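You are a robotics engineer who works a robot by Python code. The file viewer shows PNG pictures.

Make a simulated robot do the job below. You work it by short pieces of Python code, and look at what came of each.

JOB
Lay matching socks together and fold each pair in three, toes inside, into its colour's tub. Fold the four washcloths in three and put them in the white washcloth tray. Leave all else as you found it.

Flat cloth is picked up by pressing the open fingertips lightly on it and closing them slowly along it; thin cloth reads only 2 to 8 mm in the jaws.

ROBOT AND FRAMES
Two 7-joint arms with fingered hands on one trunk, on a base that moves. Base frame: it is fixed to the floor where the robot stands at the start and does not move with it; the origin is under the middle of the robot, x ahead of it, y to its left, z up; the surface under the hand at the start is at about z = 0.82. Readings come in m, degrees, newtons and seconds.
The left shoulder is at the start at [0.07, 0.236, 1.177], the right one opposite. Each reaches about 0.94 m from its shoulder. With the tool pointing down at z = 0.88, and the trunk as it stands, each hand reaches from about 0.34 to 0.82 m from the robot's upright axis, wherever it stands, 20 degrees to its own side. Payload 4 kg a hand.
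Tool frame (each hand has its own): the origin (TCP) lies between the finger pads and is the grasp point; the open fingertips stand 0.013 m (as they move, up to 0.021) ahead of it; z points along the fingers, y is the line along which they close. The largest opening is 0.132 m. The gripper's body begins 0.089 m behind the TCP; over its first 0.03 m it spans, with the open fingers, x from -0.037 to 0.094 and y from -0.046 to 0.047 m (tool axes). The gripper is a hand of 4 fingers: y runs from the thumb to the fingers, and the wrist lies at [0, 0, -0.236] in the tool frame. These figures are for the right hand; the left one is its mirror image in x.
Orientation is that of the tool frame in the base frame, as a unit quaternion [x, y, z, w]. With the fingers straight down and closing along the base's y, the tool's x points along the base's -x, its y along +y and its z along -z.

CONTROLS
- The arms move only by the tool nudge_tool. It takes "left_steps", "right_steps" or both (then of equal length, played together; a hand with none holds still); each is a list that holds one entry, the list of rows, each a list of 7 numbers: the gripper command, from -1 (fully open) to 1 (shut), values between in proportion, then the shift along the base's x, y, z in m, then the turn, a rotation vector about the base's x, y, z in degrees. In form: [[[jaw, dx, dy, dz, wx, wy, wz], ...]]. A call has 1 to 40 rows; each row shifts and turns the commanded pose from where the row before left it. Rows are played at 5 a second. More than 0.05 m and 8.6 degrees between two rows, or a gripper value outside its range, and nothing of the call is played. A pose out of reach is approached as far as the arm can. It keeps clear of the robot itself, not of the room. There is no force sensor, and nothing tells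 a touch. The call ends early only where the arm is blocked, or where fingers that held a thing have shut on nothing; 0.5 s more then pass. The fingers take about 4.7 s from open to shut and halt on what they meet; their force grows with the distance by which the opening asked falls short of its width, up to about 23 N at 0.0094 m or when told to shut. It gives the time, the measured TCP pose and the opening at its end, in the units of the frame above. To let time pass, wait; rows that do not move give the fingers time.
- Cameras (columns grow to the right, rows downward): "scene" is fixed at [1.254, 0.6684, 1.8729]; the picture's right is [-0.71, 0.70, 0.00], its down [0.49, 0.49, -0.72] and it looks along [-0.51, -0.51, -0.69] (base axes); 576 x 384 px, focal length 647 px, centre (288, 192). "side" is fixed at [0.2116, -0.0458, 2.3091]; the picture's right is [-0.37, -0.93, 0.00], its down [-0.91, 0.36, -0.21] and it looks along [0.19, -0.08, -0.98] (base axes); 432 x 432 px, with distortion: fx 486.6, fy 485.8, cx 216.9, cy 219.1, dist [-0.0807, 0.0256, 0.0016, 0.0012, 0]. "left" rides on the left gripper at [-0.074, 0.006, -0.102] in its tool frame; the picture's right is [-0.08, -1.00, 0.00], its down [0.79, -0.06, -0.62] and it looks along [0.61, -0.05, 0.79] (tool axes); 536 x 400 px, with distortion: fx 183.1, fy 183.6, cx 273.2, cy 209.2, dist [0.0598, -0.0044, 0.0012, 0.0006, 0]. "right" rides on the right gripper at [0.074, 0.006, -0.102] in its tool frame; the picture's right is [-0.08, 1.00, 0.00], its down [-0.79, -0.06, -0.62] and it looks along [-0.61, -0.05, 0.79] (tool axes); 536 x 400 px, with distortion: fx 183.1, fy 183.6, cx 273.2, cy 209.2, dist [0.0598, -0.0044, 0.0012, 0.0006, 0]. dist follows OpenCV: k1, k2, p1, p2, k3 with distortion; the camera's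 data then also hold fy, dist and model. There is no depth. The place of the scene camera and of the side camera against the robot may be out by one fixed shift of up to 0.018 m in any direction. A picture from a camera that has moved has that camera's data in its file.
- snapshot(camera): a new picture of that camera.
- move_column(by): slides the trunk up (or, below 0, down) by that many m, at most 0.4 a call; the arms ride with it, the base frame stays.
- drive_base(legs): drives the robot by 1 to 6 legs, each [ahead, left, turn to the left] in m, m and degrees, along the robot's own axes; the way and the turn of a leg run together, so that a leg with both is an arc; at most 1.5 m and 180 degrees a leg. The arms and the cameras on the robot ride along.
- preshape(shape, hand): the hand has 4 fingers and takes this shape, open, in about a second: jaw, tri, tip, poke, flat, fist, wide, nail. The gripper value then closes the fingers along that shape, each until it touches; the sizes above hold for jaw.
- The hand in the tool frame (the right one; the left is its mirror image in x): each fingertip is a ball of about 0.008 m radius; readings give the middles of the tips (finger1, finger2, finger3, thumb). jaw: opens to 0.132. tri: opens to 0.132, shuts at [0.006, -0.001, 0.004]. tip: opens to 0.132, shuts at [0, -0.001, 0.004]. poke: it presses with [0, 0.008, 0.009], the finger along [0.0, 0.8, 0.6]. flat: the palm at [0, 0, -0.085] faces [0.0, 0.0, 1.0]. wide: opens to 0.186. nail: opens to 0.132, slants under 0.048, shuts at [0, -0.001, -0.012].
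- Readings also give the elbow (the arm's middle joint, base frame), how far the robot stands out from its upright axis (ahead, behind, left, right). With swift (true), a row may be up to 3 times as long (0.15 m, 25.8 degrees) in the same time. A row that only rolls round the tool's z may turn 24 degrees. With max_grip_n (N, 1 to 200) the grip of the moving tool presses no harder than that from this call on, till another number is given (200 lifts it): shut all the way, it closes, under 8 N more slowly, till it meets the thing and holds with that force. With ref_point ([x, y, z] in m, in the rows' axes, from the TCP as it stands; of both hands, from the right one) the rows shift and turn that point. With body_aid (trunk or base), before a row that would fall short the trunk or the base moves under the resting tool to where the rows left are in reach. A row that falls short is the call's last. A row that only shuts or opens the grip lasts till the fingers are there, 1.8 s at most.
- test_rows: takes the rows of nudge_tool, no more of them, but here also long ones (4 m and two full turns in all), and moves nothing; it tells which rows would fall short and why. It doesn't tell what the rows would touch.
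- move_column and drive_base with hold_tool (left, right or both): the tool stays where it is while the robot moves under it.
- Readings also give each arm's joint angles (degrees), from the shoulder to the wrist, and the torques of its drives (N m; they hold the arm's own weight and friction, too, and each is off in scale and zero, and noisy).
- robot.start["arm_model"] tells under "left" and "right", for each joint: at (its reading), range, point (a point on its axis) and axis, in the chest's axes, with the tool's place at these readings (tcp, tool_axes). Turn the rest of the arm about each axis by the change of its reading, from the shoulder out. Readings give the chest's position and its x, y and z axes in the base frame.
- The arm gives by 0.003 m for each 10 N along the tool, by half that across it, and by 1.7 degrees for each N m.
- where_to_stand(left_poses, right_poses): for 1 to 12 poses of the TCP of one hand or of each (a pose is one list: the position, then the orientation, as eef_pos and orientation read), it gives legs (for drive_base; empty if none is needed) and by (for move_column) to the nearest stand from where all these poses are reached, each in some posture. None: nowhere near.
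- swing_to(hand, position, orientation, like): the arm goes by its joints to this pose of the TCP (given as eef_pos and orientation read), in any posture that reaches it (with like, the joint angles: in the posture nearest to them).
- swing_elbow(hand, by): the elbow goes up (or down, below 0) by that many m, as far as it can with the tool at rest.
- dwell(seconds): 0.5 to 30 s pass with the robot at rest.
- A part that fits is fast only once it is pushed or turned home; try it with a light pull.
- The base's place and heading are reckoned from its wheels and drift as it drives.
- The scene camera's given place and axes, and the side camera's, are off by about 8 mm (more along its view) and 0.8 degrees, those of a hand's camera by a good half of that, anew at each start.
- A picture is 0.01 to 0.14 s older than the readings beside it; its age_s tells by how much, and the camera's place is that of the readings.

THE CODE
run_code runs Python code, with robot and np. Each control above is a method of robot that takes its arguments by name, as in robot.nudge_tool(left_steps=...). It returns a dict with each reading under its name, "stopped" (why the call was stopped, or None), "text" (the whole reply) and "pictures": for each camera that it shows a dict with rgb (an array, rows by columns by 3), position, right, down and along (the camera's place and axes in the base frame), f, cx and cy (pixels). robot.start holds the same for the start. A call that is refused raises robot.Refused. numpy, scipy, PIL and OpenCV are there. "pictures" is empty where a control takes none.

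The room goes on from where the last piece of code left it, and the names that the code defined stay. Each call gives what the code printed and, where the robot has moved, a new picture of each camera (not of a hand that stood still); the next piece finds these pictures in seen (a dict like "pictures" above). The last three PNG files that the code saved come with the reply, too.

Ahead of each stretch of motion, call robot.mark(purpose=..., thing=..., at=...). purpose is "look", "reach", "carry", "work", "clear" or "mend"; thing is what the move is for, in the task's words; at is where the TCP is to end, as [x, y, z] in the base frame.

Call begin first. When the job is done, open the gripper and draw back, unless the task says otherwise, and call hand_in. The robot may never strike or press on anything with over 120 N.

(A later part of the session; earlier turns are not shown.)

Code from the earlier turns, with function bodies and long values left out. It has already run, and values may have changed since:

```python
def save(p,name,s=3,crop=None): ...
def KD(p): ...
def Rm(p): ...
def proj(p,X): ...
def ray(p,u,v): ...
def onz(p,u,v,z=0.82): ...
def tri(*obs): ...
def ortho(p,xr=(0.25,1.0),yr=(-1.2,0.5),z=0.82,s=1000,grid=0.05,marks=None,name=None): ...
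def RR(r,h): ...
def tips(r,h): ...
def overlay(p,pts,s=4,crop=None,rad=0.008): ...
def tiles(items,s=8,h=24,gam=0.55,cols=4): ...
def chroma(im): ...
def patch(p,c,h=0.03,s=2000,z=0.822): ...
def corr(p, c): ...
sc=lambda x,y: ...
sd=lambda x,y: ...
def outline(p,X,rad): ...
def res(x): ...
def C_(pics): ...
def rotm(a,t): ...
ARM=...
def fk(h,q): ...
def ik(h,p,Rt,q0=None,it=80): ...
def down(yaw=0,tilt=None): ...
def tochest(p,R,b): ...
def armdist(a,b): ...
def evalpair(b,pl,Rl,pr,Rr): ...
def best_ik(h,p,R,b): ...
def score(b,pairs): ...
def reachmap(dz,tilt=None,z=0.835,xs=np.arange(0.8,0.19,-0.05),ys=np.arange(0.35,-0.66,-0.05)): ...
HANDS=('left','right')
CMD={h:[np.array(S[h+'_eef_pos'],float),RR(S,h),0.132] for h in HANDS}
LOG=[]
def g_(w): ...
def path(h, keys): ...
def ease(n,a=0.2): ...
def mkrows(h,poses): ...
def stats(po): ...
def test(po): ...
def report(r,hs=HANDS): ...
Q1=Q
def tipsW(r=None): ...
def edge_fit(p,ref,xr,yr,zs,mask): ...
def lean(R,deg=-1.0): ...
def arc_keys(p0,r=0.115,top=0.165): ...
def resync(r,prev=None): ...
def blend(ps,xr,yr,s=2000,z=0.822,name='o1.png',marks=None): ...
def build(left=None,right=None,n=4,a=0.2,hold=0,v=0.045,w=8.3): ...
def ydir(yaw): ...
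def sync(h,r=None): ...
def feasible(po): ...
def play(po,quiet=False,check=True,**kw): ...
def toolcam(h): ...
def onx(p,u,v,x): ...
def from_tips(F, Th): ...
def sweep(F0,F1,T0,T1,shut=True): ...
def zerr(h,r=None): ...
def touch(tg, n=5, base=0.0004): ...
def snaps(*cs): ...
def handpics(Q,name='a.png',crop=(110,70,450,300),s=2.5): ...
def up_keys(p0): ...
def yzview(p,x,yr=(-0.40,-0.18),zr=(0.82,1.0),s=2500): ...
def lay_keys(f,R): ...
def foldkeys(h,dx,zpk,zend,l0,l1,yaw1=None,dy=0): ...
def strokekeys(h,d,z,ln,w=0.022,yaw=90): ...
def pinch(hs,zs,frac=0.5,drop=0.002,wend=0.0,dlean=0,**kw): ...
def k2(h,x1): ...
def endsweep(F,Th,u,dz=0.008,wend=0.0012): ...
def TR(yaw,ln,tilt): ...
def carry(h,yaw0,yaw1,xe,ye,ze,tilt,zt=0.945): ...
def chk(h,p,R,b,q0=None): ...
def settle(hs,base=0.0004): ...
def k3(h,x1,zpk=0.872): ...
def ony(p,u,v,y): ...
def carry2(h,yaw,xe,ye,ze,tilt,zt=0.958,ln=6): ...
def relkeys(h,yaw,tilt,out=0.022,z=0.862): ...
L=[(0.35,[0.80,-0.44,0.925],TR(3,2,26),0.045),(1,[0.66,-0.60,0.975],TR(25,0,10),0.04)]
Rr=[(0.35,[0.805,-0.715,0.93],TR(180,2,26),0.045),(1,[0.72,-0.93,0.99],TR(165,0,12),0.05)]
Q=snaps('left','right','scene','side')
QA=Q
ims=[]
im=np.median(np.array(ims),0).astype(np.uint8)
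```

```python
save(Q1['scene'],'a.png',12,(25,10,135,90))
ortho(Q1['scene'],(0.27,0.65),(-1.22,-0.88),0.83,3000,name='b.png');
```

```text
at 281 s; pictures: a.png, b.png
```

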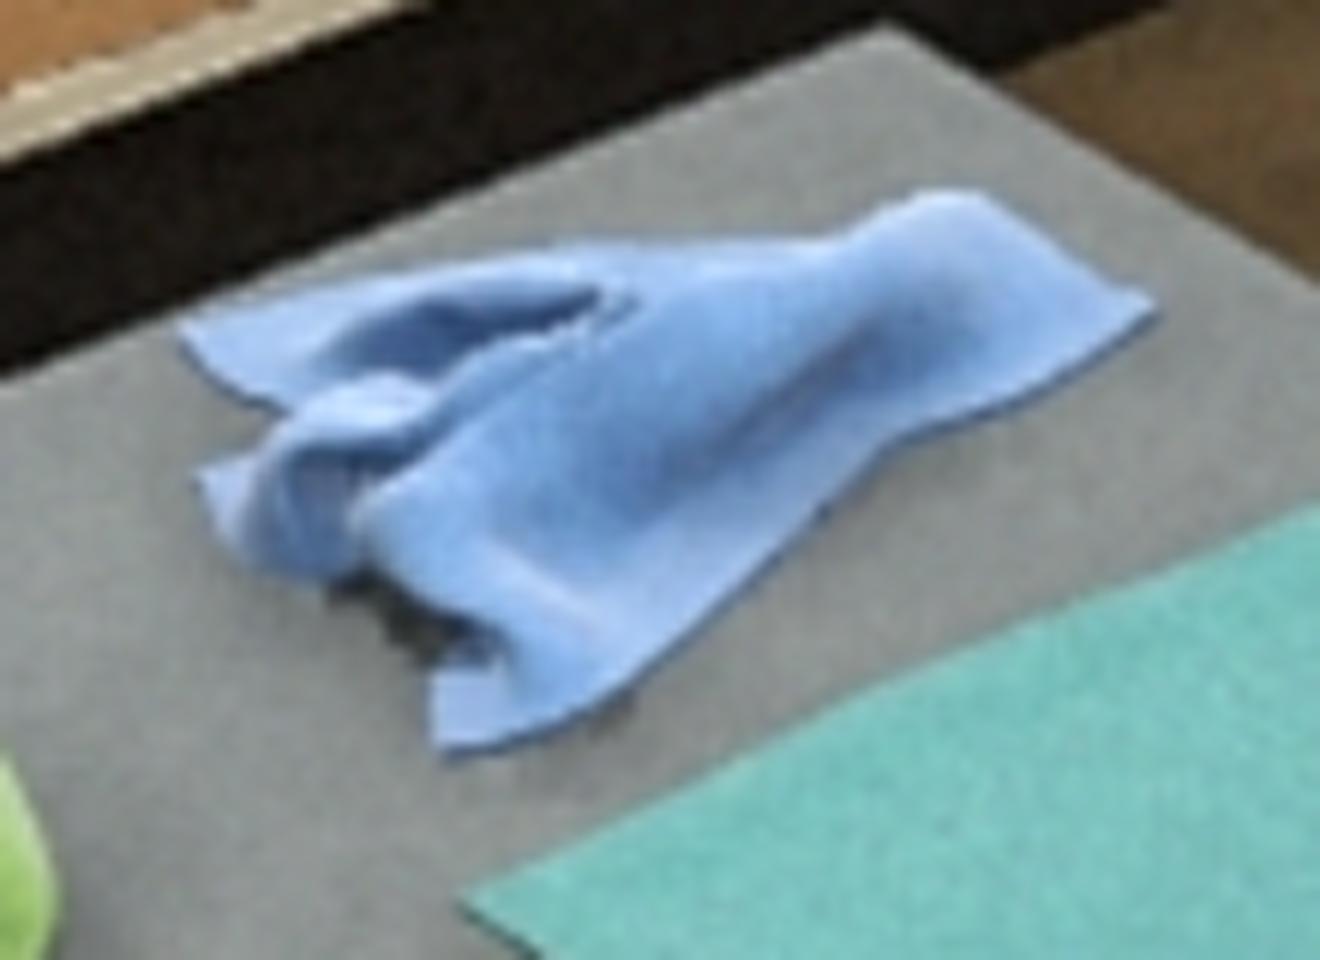

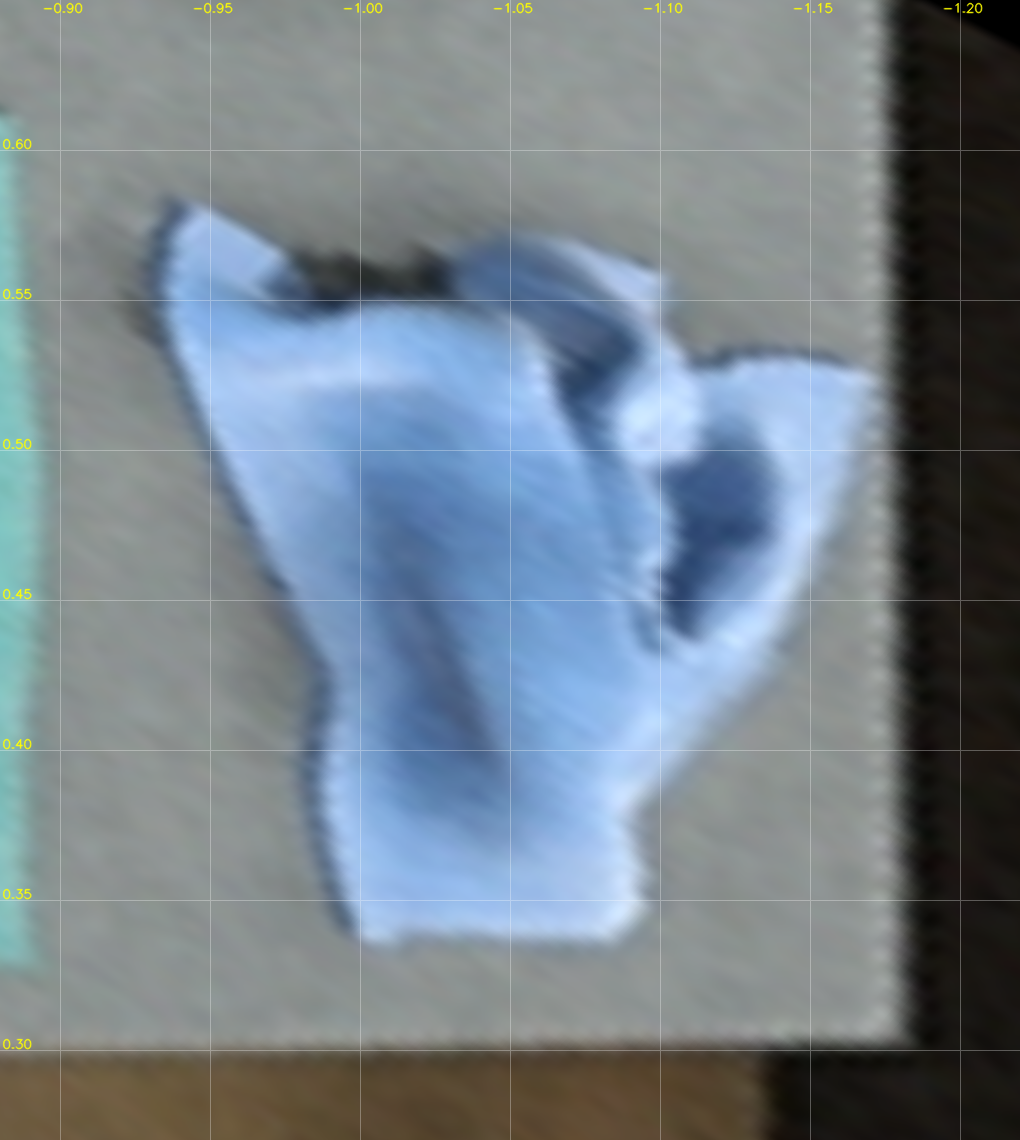

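```python
for b in [(0.068,-0.735,-30,0.15),(0.068,-0.735,-22,0.15),(0.068,-0.92,0,0.15),(0.068,-0.735,0,0.15)]:
    print(b); res={}
    for h,p,R in [('left',(0.53,-0.955,0.83),TR(14,2,0)),('right',(0.36,-1.0,0.83),TR(8,2,0))]:
        q,e,m,P=chk(h,p,R,b); res[h]=P; print('  ',h,p,round(e,4),round(m,1),np.round(np.degrees(q)))
    print('   dist',armdist(res['left'],res['right']))
b=(0.068,-0.735,0,0.15)
for z in (1.0,1.06,1.12):
  for ln in (0,20,35,50):
    out=[]
    for h,y in (('left',-0.65),('right',-0.856)):
        q,e,m,P=chk(h,(0.60,y,z),TR(90,ln,0),b); out.append((round(e,4),round(m,1),np.round(np.degrees(q)).astype(int).tolist()))
    print(z,ln,out)
print(np.round(np.degrees(ARM['left']['rng'])))
```

```text
(0.068, -0.735, -30, 0.15)
   left (0.53, -0.955, 0.83) 0.0 21.5 [  83.   13. -114.   84.  -63.   -5.  -64.]
   right (0.36, -1.0, 0.83) 0.0 20.4 [  85.   19. -120.  111.  -64.  -17.   52.]
   dist 0.16511099092406784
(0.068, -0.735, -22, 0.15)
   left (0.53, -0.955, 0.83) 0.0 20.2 [  81.    2. -113.   75.  -64.   -3.  -70.]
   right (0.36, -1.0, 0.83) 0.0 19.7 [  83.   29. -120.  117.  -64.  -21.   56.]
   dist 0.15814166292339873
(0.068, -0.92, 0, 0.15)
   left (0.53, -0.955, 0.83) 0.0 21.0 [  82.    3. -114.   85.  -63.   -6.  -84.]
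   right (0.36, -1.0, 0.83) 0.0 19.2 [  83.   14. -124.  123.  -65.  -24.   98.]
   dist 0.1496874279203335
(0.068, -0.735, 0, 0.15)
   left (0.53, -0.955, 0.83) 0.0858 0.0 [  71.  -23. -104.   37.  -72.   -6.  -99.]
   right (0.36, -1.0, 0.83) 0.0 13.1 [  72.   59. -112.  131.  -68.  -32.   60.]
   dist 0.21336618839473137
1.0 0 [(np.float64(0.0), np.float64(20.7), [110, 17, -121, 96, -63, 16, -12]), (np.float64(0.0), np.float64(20.0), [110, 22, -122, 99, -64, 15, -15])]
1.0 20 [(np.float64(0.0), np.float64(20.6), [109, 21, -119, 114, -63, -12, 0]), (np.float64(0.0), np.float64(20.0), [108, 28, -118, 116, -64, -13, -5])]
1.0 35 [(np.float64(0.0), np.float64(18.6), [108, 19, -122, 122, -65, -33, 11]), (np.float64(0.0), np.float64(18.5), [106, 27, -121, 125, -66, -35, 5])]
1.0 50 [(np.float64(0.0), np.float64(12.5), [109, 5, -133, 126, -71, -50, 34]), (np.float64(0.0), np.float64(13.3), [107, 15, -131, 129, -71, -55, 26])]
1.06 0 [(np.float64(0.0), np.float64(20.4), [118, 17, -122, 98, -64, 24, -11]), (np.float64(0.0), np.float64(19.6), [119, 22, -123, 101, -64, 22, -14])]
1.06 20 [(np.float64(0.0), np.float64(20.4), [118, 21, -119, 116, -64, -3, 2]), (np.float64(0.0), np.float64(19.5), [118, 28, -119, 118, -64, -5, -2])]
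1.06 35 [(np.float64(0.0), np.float64(18.5), [119, 19, -121, 126, -65, -24, 13]), (np.float64(0.0), np.float64(15.8), [118, 26, -121, 128, -66, -26, 8])]
1.06 50 [(np.float64(0.0), np.float64(12.8), [121, 6, -130, 131, -69, -42, 34]), (np.float64(0.0), np.float64(9.8), [119, 15, -131, 134, -69, -46, 28])]
1.12 0 [(np.float64(0.0), np.float64(19.9), [126, 16, -123, 98, -64, 31, -11]), (np.float64(0.0), np.float64(18.9), [127, 21, -124, 100, -65, 30, -14])]
1.12 20 [(np.float64(0.0), np.float64(19.8), [127, 22, -118, 116, -64, 5, 2]), (np.float64(0.0), np.float64(18.8), [127, 28, -118, 119, -65, 4, -2])]
1.12 35 [(np.float64(0.0), np.float64(17.1), [128, 20, -119, 127, -65, -14, 13]), (np.float64(0.0), np.float64(14.4), [127, 27, -120, 130, -66, -16, 8])]
1.12 50 [(np.float64(0.0), np.float64(9.6), [130, 10, -126, 134, -68, -33, 31]), (np.float64(0.0), np.float64(6.6), [129, 18, -127, 137, -68, -36, 26])]
[[ -66.  170.]
 [ -23.  147.]
 [-147.  147.]
 [   2.  144.]
 [ -84.   84.]
 [-115.  115.]
 [-172.  172.]]
at 281 s; pictures: none, as the robot has not moved
```

```python
r=robot.drive_base(legs=[[0,0,-25]]); LAST=r; resync(r); report(r)
Q=snaps('left','right','scene','side'); QB=Q
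save(Q['right'],'a.png',2.5); save(Q['left'],'b.png',2.5)
```

```text
left [0.6606, -0.866, 0.9748] err mm [0. 0. 0.] deg [0. 0. 0.] w 0.04
   tips [[-0.023, 0.0287, 0.0064], [-0.0005, 0.0279, 0.0047], [0.0233, 0.0295, 0.0053], [0.0001, -0.03, 0.0035]] 
   q [99.7, 27.1, -111.6, 94.2, -68.3, -1.9, -88.1] tau [21.2, 0.69, 8.91, -0.66, 0.38, -0.2, -0.1]
right [0.5734, -1.19, 0.9906] err mm [0. 0. 0.] deg [0. 0. 0.] w 0.049
   tips [[0.0234, 0.0332, 0.0048], [0.0001, 0.0328, 0.0051], [-0.0227, 0.032, 0.0044], [0.0, -0.0346, 0.0035]] 
   q [98.0, 30.0, -108.2, 82.3, -69.1, -0.9, -112.9] tau [20.56, -1.3, 8.81, -1.04, 0.27, -0.41, -0.14]
t 283.1 base [0.0658, -0.7312, -25.9] chest [0.073, -0.7353, 1.325] stopped None
at 283 s; pictures: scene, right, left, side, a.png, b.png
```

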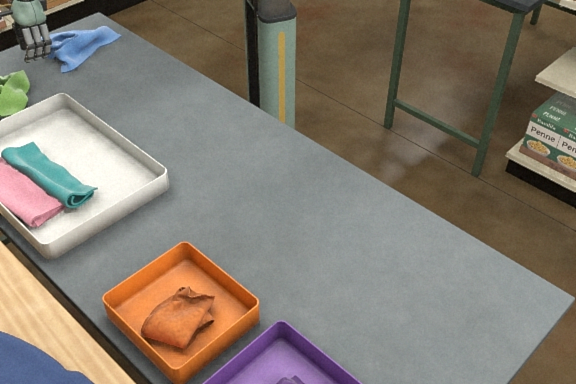

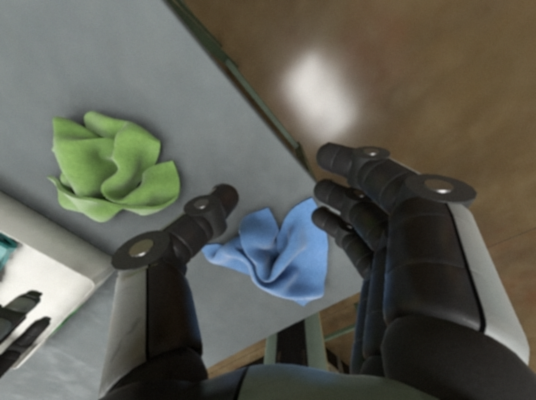

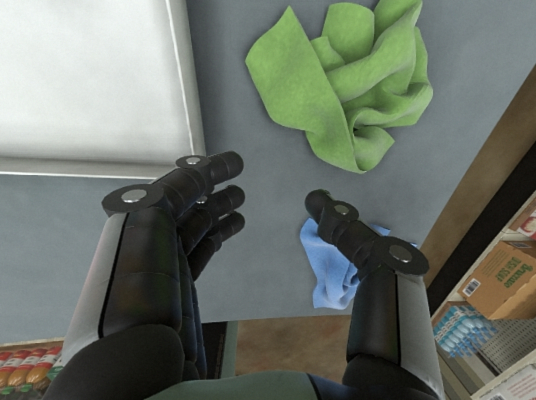

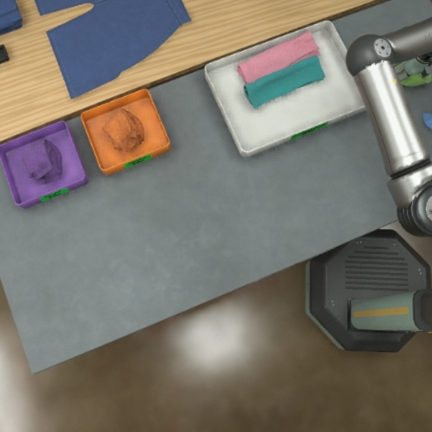

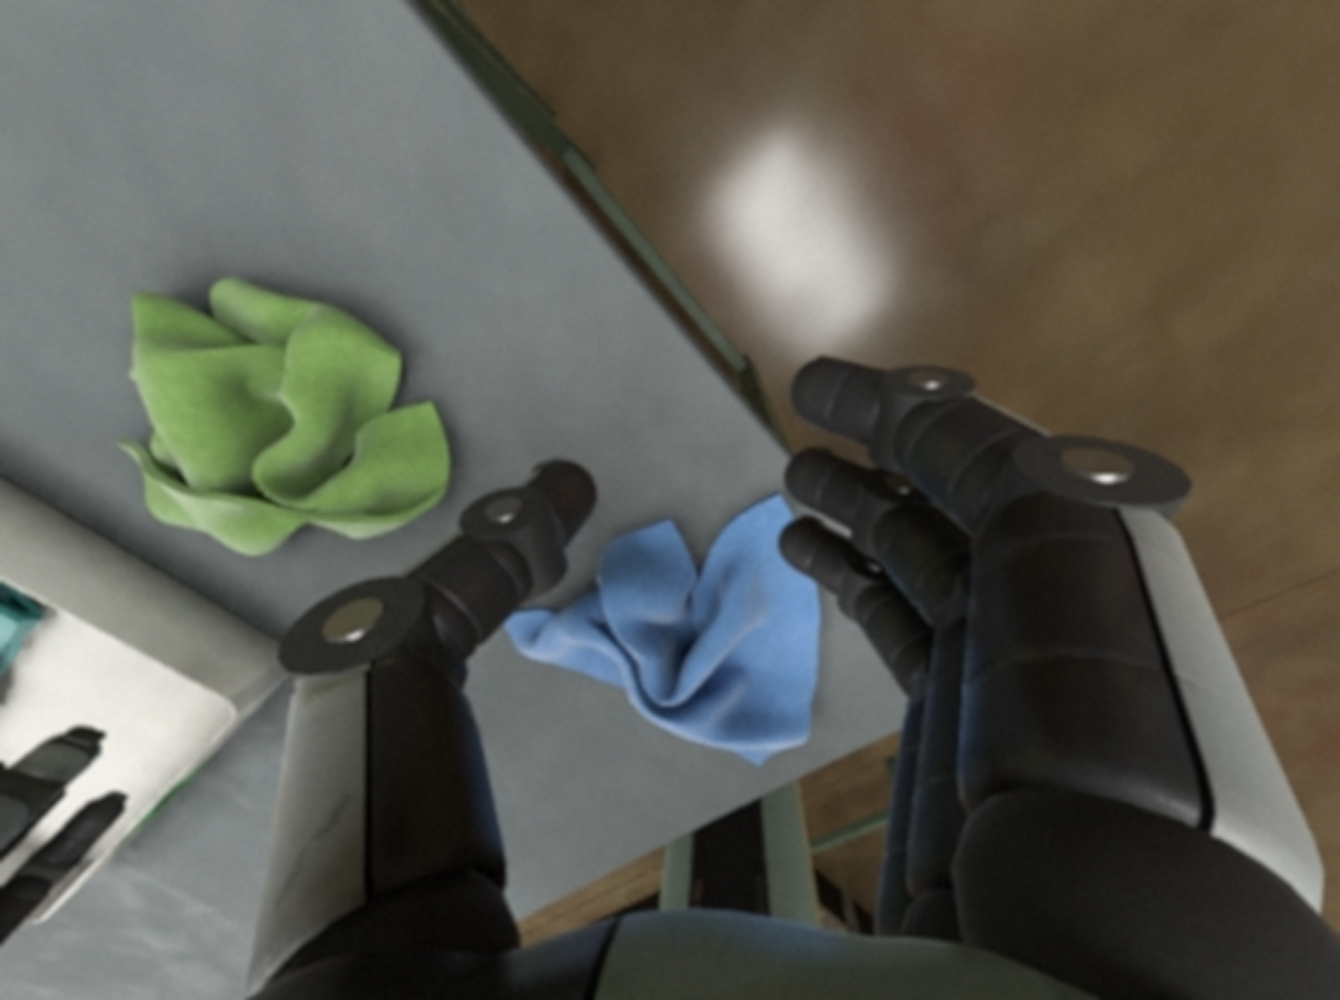

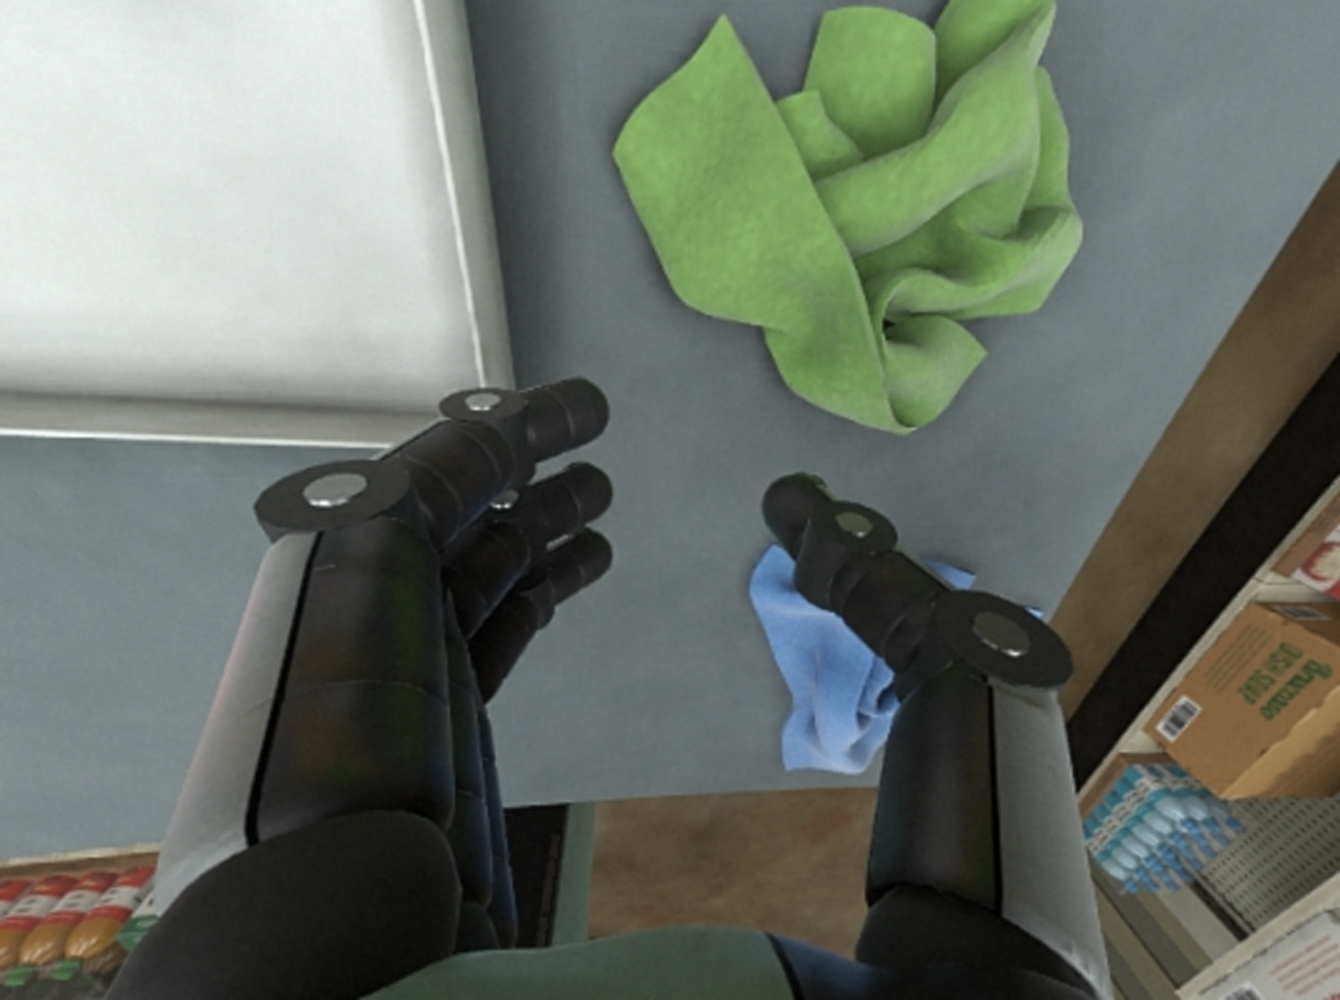

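```python
A_=tri((Q['left'],775/2.5-.3,546/2.5-.3),(Q['right'],522/2.5-.3,610/2.5-.3)); B_=tri((Q['left'],785/2.5-.3,770/2.5-.3),(Q['right'],760/2.5-.3,765/2.5-.3))
print(A_,B_)
blend([Q['left'],Q['right']],(0.25,0.63),(-1.22,-0.88),2600,0.826,'o1.png')
save(Q['left'],'a.png',8,(285,205,425,320))
```

```text
(array([ 0.5426107 , -0.95624127,  0.80421028]), [0.0006049458806248812, 0.0006049458806250722]) (array([ 0.2969301 , -0.99957583,  0.81659284]), [0.0015140721468396862, 0.0015140721468398961])
at 283 s; pictures: o1.png, a.png
```

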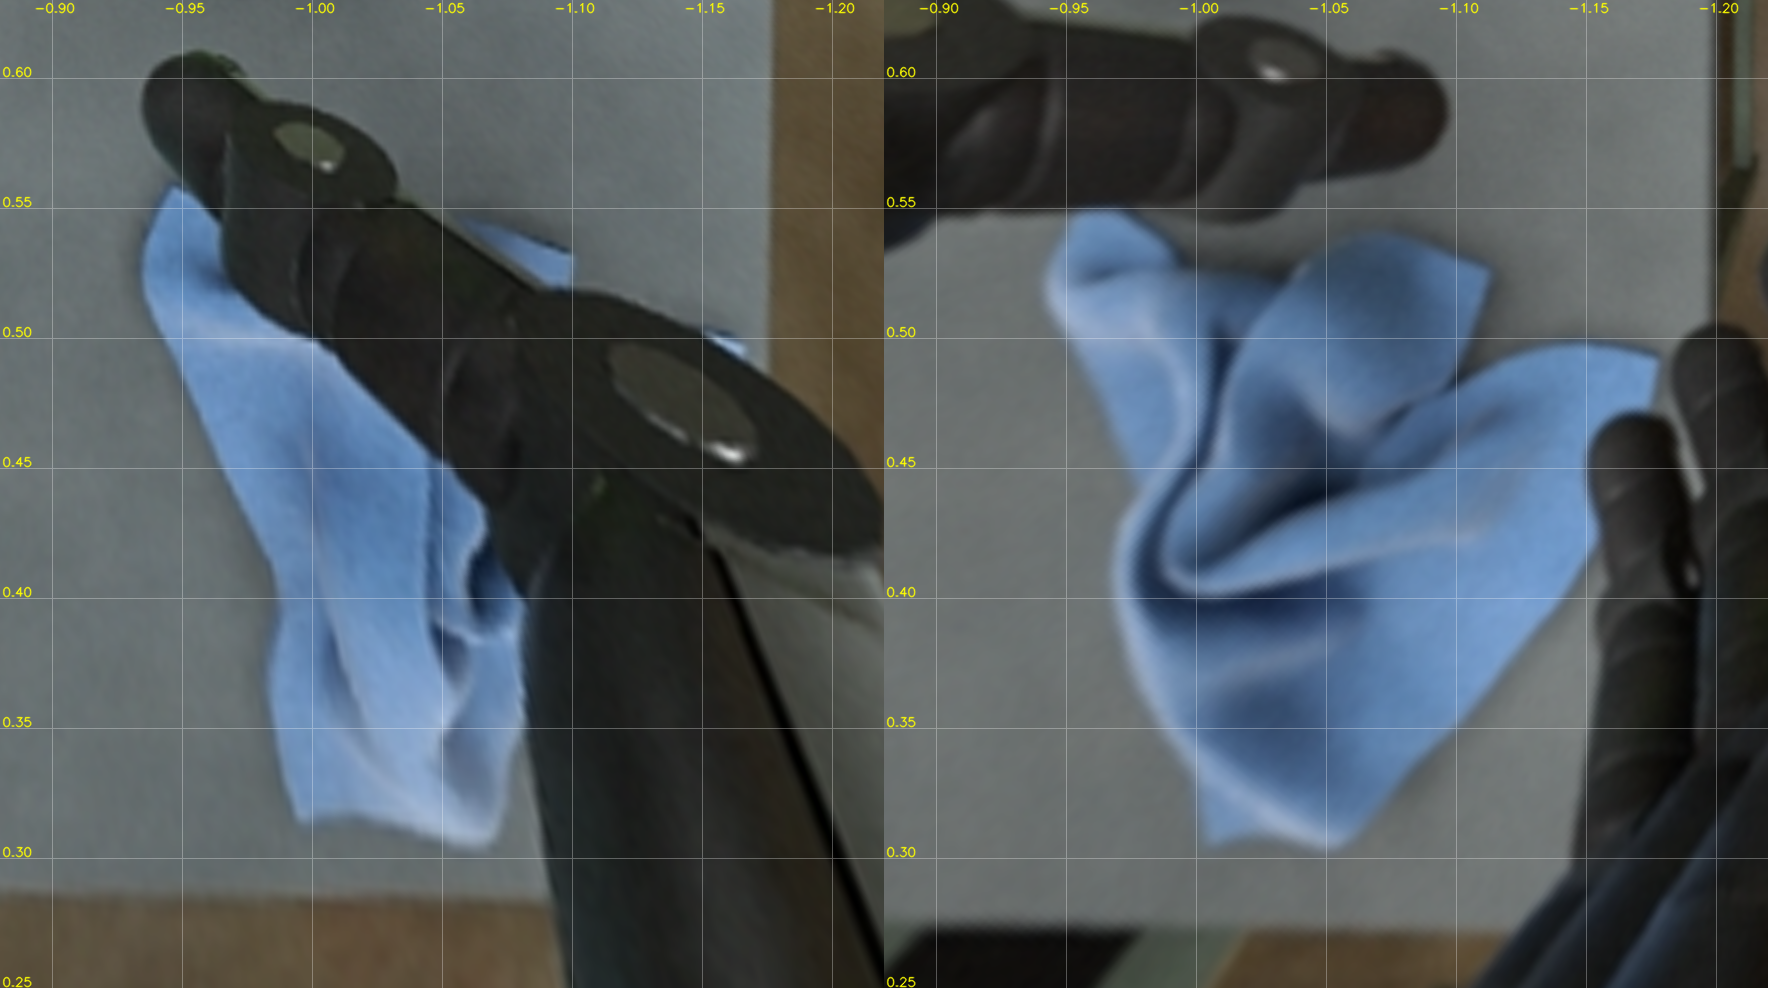

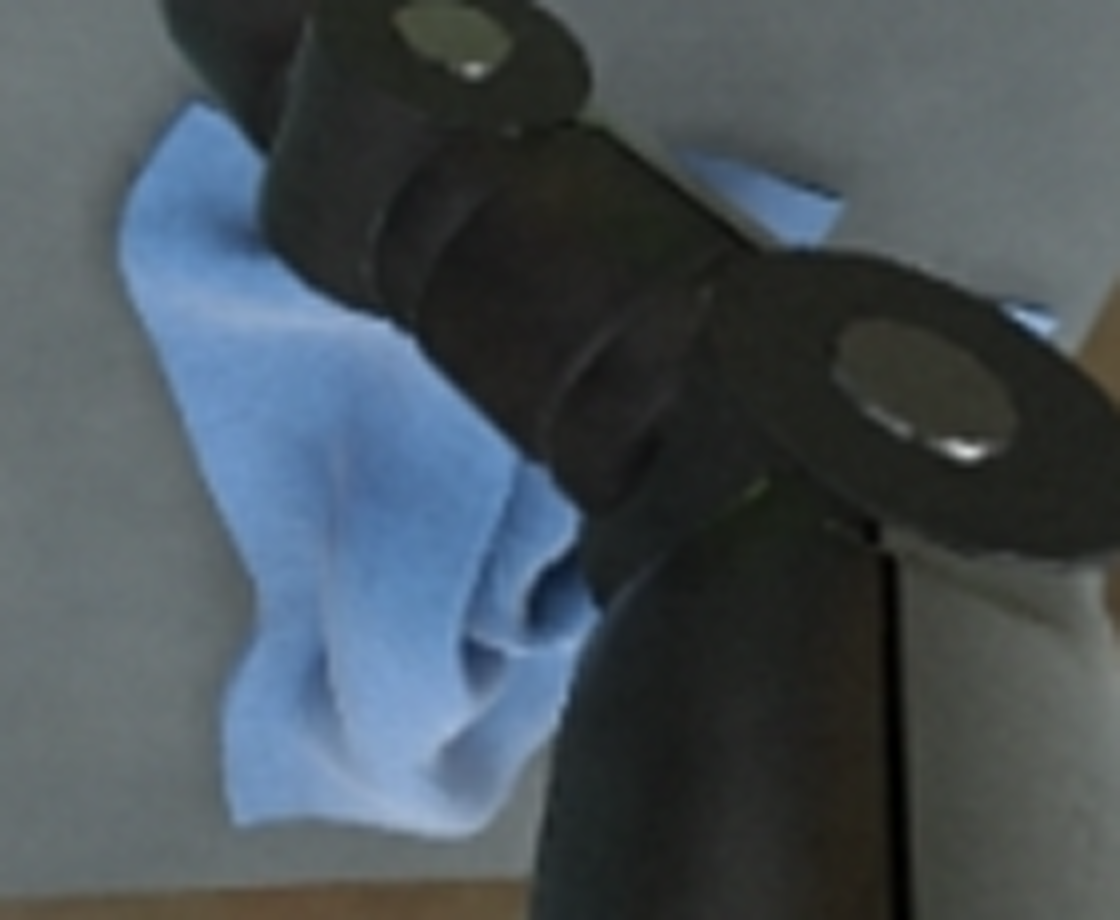

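```python
robot.mark(purpose='reach',thing='blue washcloth, two corners',at=[0.52,-0.95,0.835])
L=[(0.5,[0.59,-0.905,0.94],TR(3,1,4),0.035),(1,[0.522,-0.948,0.878],TR(8,2,0),0.031)]
Rr=[(0.5,[0.43,-1.10,0.96],TR(75,1,4),0.04),(1,[0.345,-1.002,0.878],TR(8,2,0),0.031)]
po=build(n=12,a=0.15,left=L,right=Rr); stats(po)
r=play(po)
Q=snaps('left','right','scene'); QC=Q
handpics(Q,'a.png',(60,60,480,330),2.2)
blend([Q['left'],Q['right']],(0.25,0.63),(-1.15,-0.88),2600,0.826,'o1.png',tipsW())
```

```text
left 20 rows, max step 0.013 m 0.8 deg
right 20 rows, max step 0.022 m 7.9 deg
left [0.5215, -0.949, 0.8778] err mm [-0.5 -1.  -0.2] deg [0.3 0.  0. ] w 0.0319
   tips [[-0.0228, 0.0238, 0.0052], [0.0, 0.0241, 0.0047], [0.0235, 0.0242, 0.0052], [0.0003, -0.0265, 0.0039]] 
   q [85.8, 9.3, -110.2, 86.7, -67.3, -3.7, -68.8] tau [20.87, 0.69, 8.75, 0.96, 0.16, -0.08, -0.05]
right [0.3436, -1.0027, 0.8775] err mm [-1.4 -0.7 -0.5] deg [-0.1 -0.2  0.2] w 0.0319
   tips [[0.0231, 0.0233, 0.005], [0.0, 0.0237, 0.0054], [-0.0229, 0.0227, 0.0051], [0.0, -0.0252, 0.0039]] 
   q [84.5, 28.3, -113.2, 122.2, -72.0, -19.1, 58.3] tau [15.1, -0.95, 7.05, 2.69, 0.19, -0.24, -0.16]
t 287.6 base [0.0659, -0.7313, -25.9] chest [0.0716, -0.7361, 1.3328] stopped None
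at 288 s; pictures: scene, right, left, side, a.png, o1.png
```

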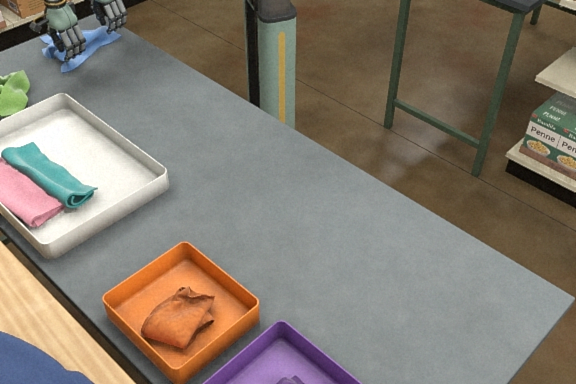

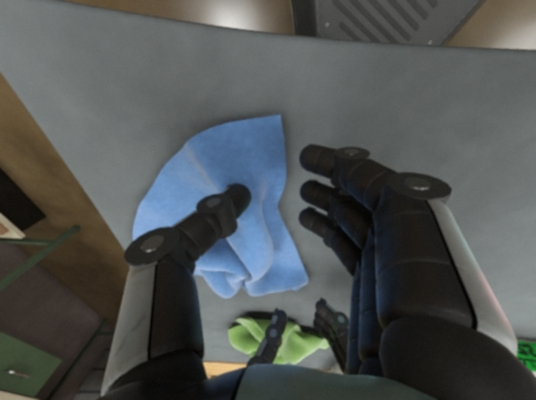

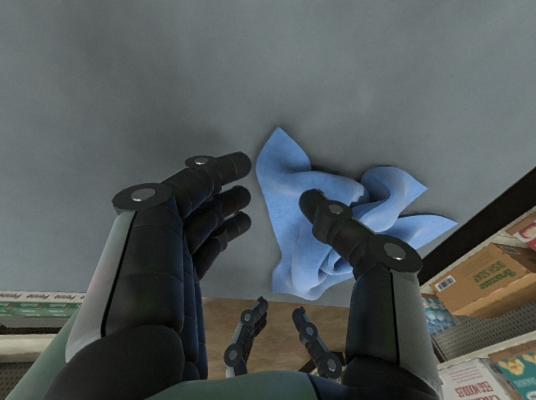

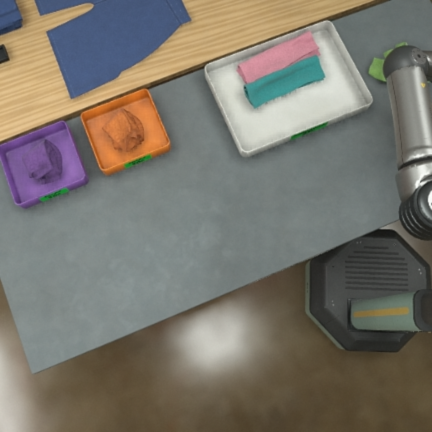

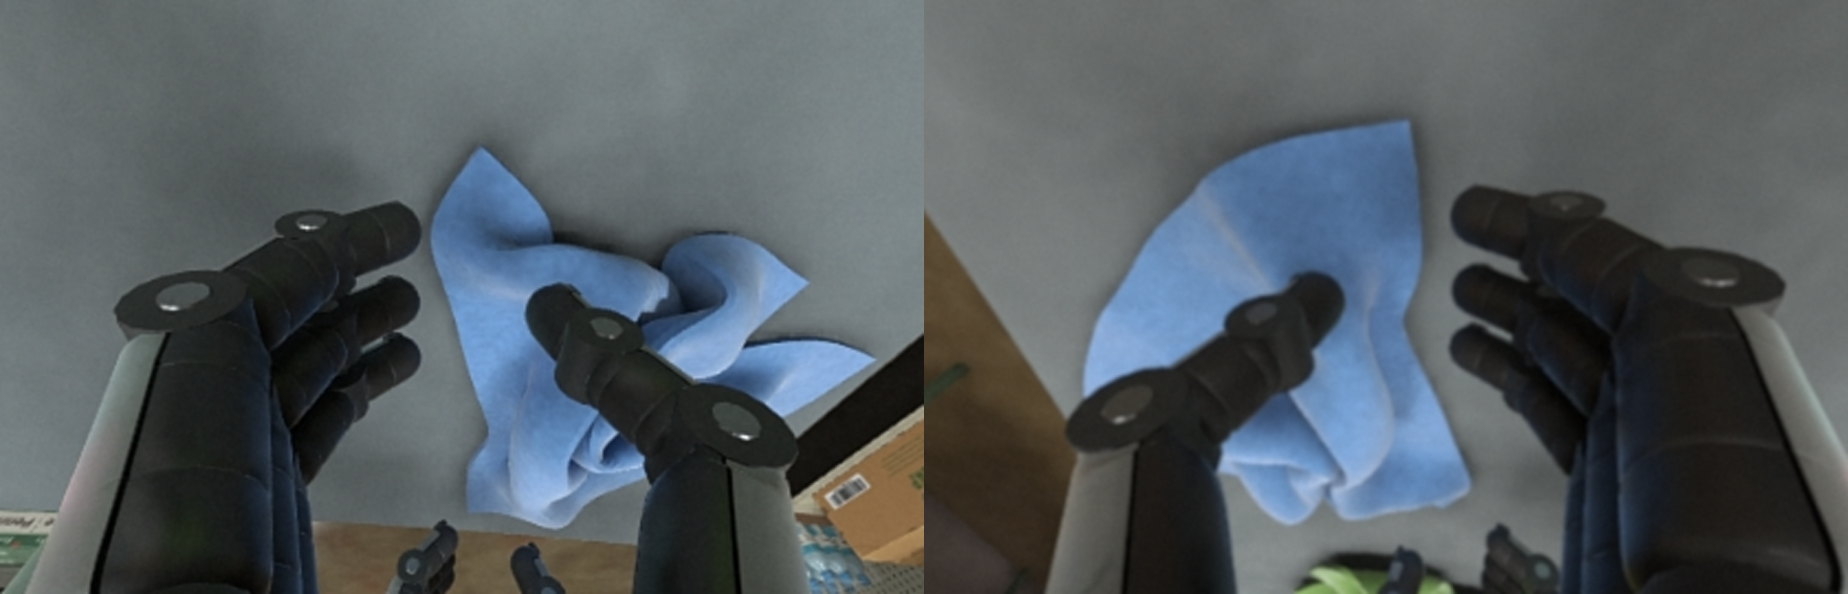

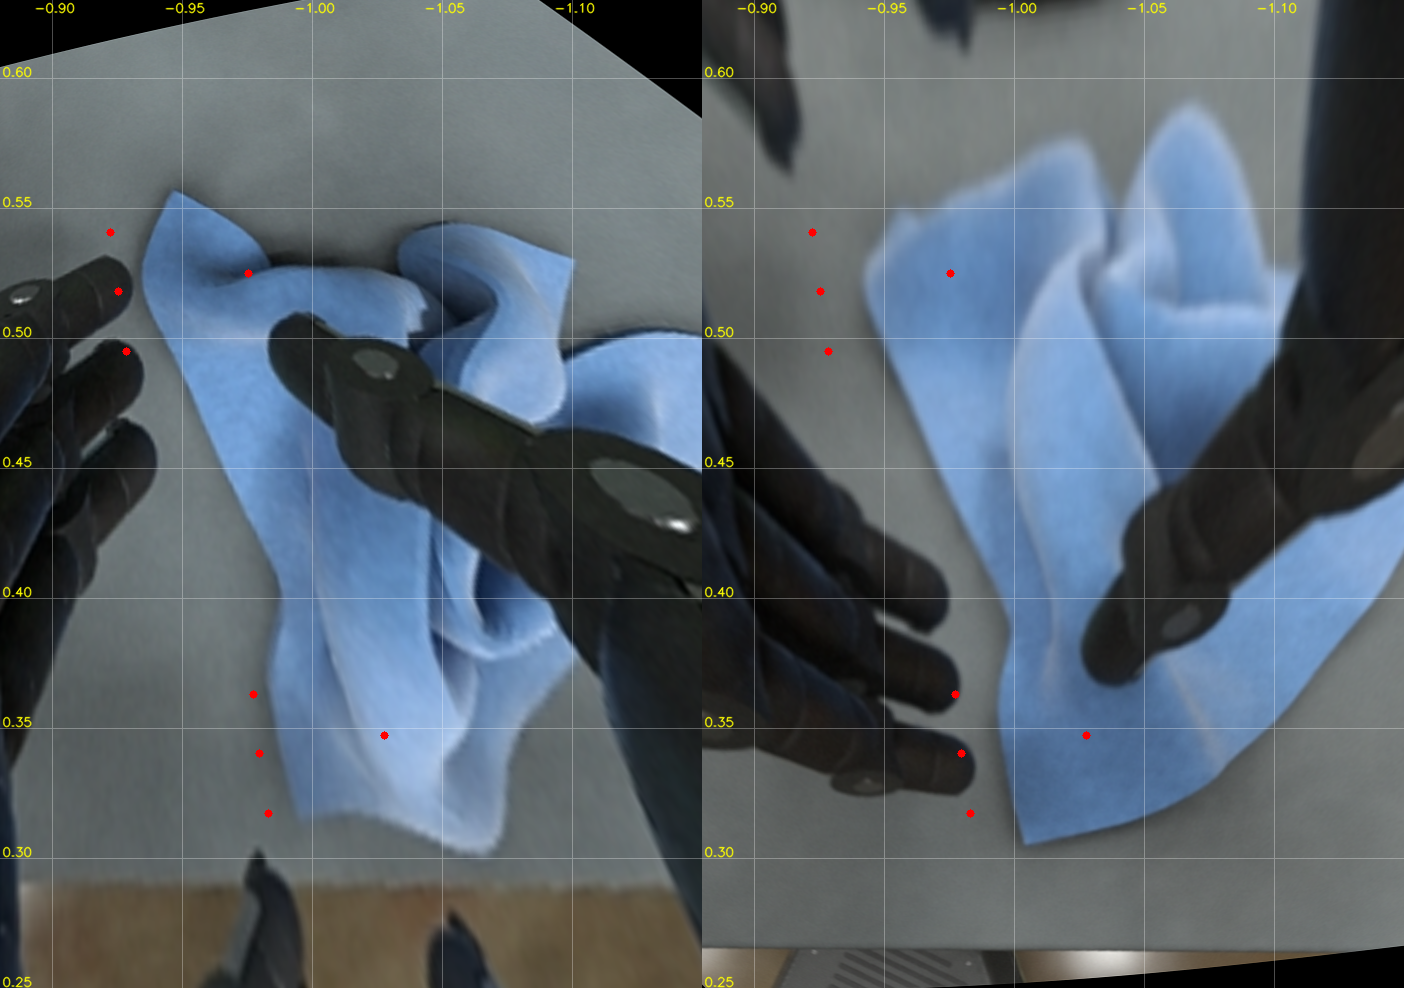

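```python
def tcp_from_finger(Fxy,yaw,w): return np.array(Fxy)-ydir(yaw)*(w/2+0.008)
tg={'left':(tcp_from_finger((0.508,-0.927),14,0.028),0.8315,TR(14,2,0),0.028),'right':(tcp_from_finger((0.342,-0.9845),9,0.031),0.8325,TR(9,2,0),0.031)}
zs=touch(tg,n=5); print(zs)
Q=snaps('left','right'); handpics(Q,'b.png')
robot.mark(purpose='work',thing='blue washcloth, pinch two corners',at=[0.517,-0.962,0.831])
r=pinch(HANDS,zs,frac=0.4,drop=0.0015,wend=0.0012)
Q=snaps('left','right','scene')
handpics(Q,'a.png')
```

```text
touch {'left': (np.float64(0.8315), np.float64(3.5), 15.58), 'right': (np.float64(0.8325), np.float64(2.1), 14.19)}
{'left': 0.833, 'right': 0.8326}
left [0.5148, -0.9586, 0.8337] err mm [-1.2  0.6  2.2] deg [ 0.3 -0.2  0. ] w 0.0079
   tips [[-0.0236, 0.0058, 0.0028], [-0.0007, 0.0129, 0.0051], [0.0222, 0.0065, 0.0024], [0.0006, -0.0076, -0.0006]] 
   q [80.6, 6.0, -111.6, 80.1, -64.7, -6.4, -65.6] tau [19.24, -0.78, 7.27, 0.55, 0.63, -0.12, -0.07]
right [0.3466, -1.0201, 0.8336] err mm [-1.  -0.1  2.5] deg [ 0.1 -0.2 -0.2] w 0.0012
   tips [[0.0227, -0.0016, 0.0002], [0.0008, 0.0114, 0.0053], [-0.0236, -0.002, 0.0009], [-0.0004, 0.0025, -0.0026]] 
   q [79.9, 30.2, -115.6, 115.8, -66.9, -22.5, 48.9] tau [13.74, 0.59, 5.98, 2.3, -0.14, -0.31, -0.07]
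t 292.3 base [0.0658, -0.7312, -25.9] chest [0.0705, -0.7352, 1.3327] stopped None
at 292 s; pictures: scene, right, left, side, b.png, a.png
```

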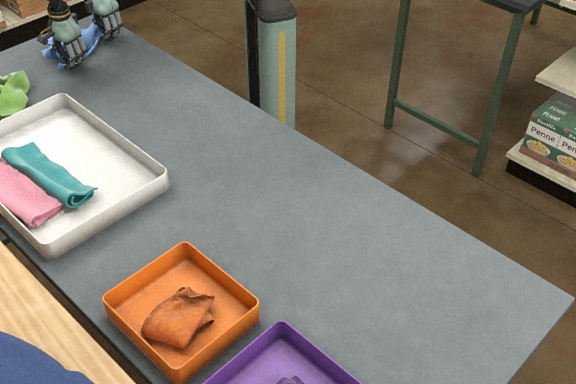

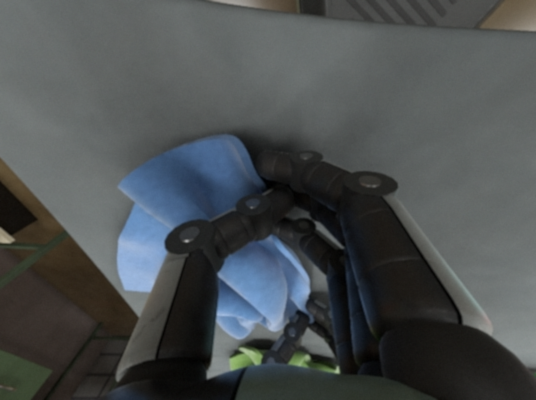

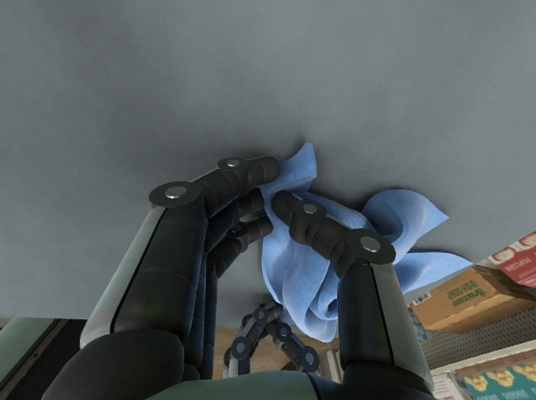

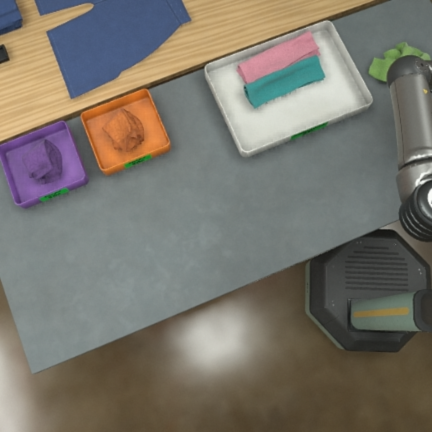

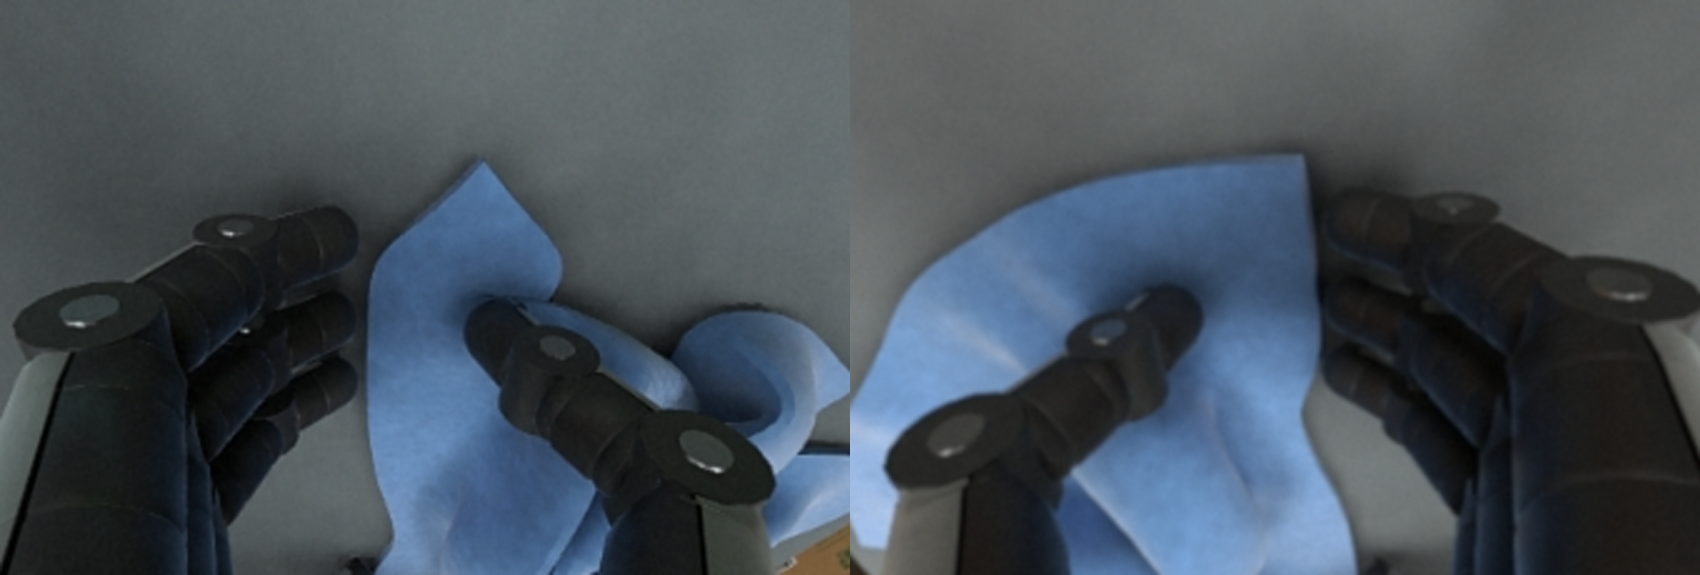

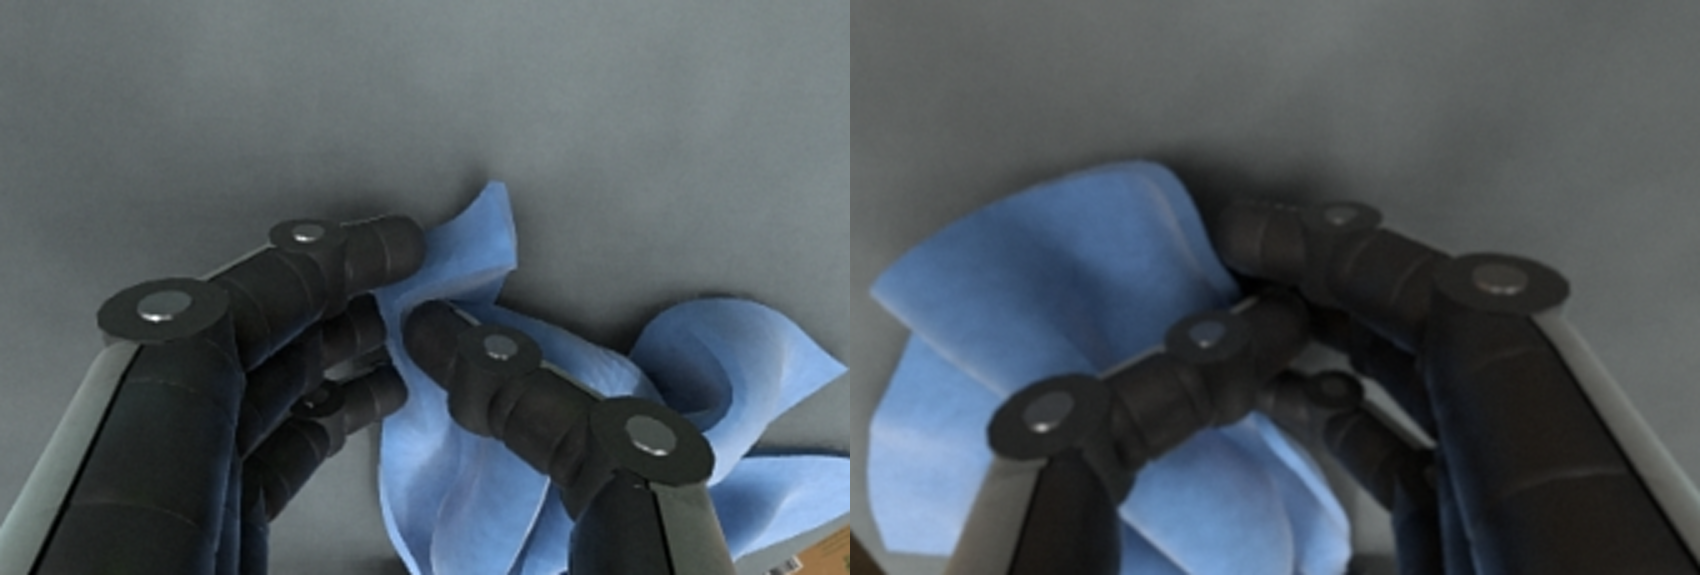

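```python
robot.mark(purpose='mend',thing='blue washcloth, right corner',at=[0.35,-1.03,0.83])
p=CMD['right'][0]
r=play(build(n=6,a=0.2,right=[(0.35,p+[0,0,0.014],None,0.004),(1,p+[0.001,-0.008,0.027],TR(9,0,0),0.034)]))
Q=snaps('left','right'); handpics(Q,'a.png',(60,60,480,330),2.2)
blend([Q['left'],Q['right']],(0.25,0.63),(-1.15,-0.88),2600,0.826,'o1.png',tipsW())
```

```text
right [0.3482, -1.0275, 0.8576] err mm [-0.4  0.5 -0.5] deg [ 0.1  0.2 -0.2] w 0.0347
   tips [[0.023, 0.0254, 0.0048], [0.0008, 0.0253, 0.0048], [-0.0233, 0.0254, 0.0053], [-0.0001, -0.0269, 0.0033]] 
   q [82.3, 33.5, -113.5, 118.0, -68.0, -18.4, 47.6] tau [14.76, -0.59, 7.43, 2.62, 0.07, -0.19, -0.18]
t 294.6 base [0.0658, -0.7312, -25.9] chest [0.0708, -0.7357, 1.3327] stopped None
at 295 s; pictures: scene, right, side, a.png, o1.png
```

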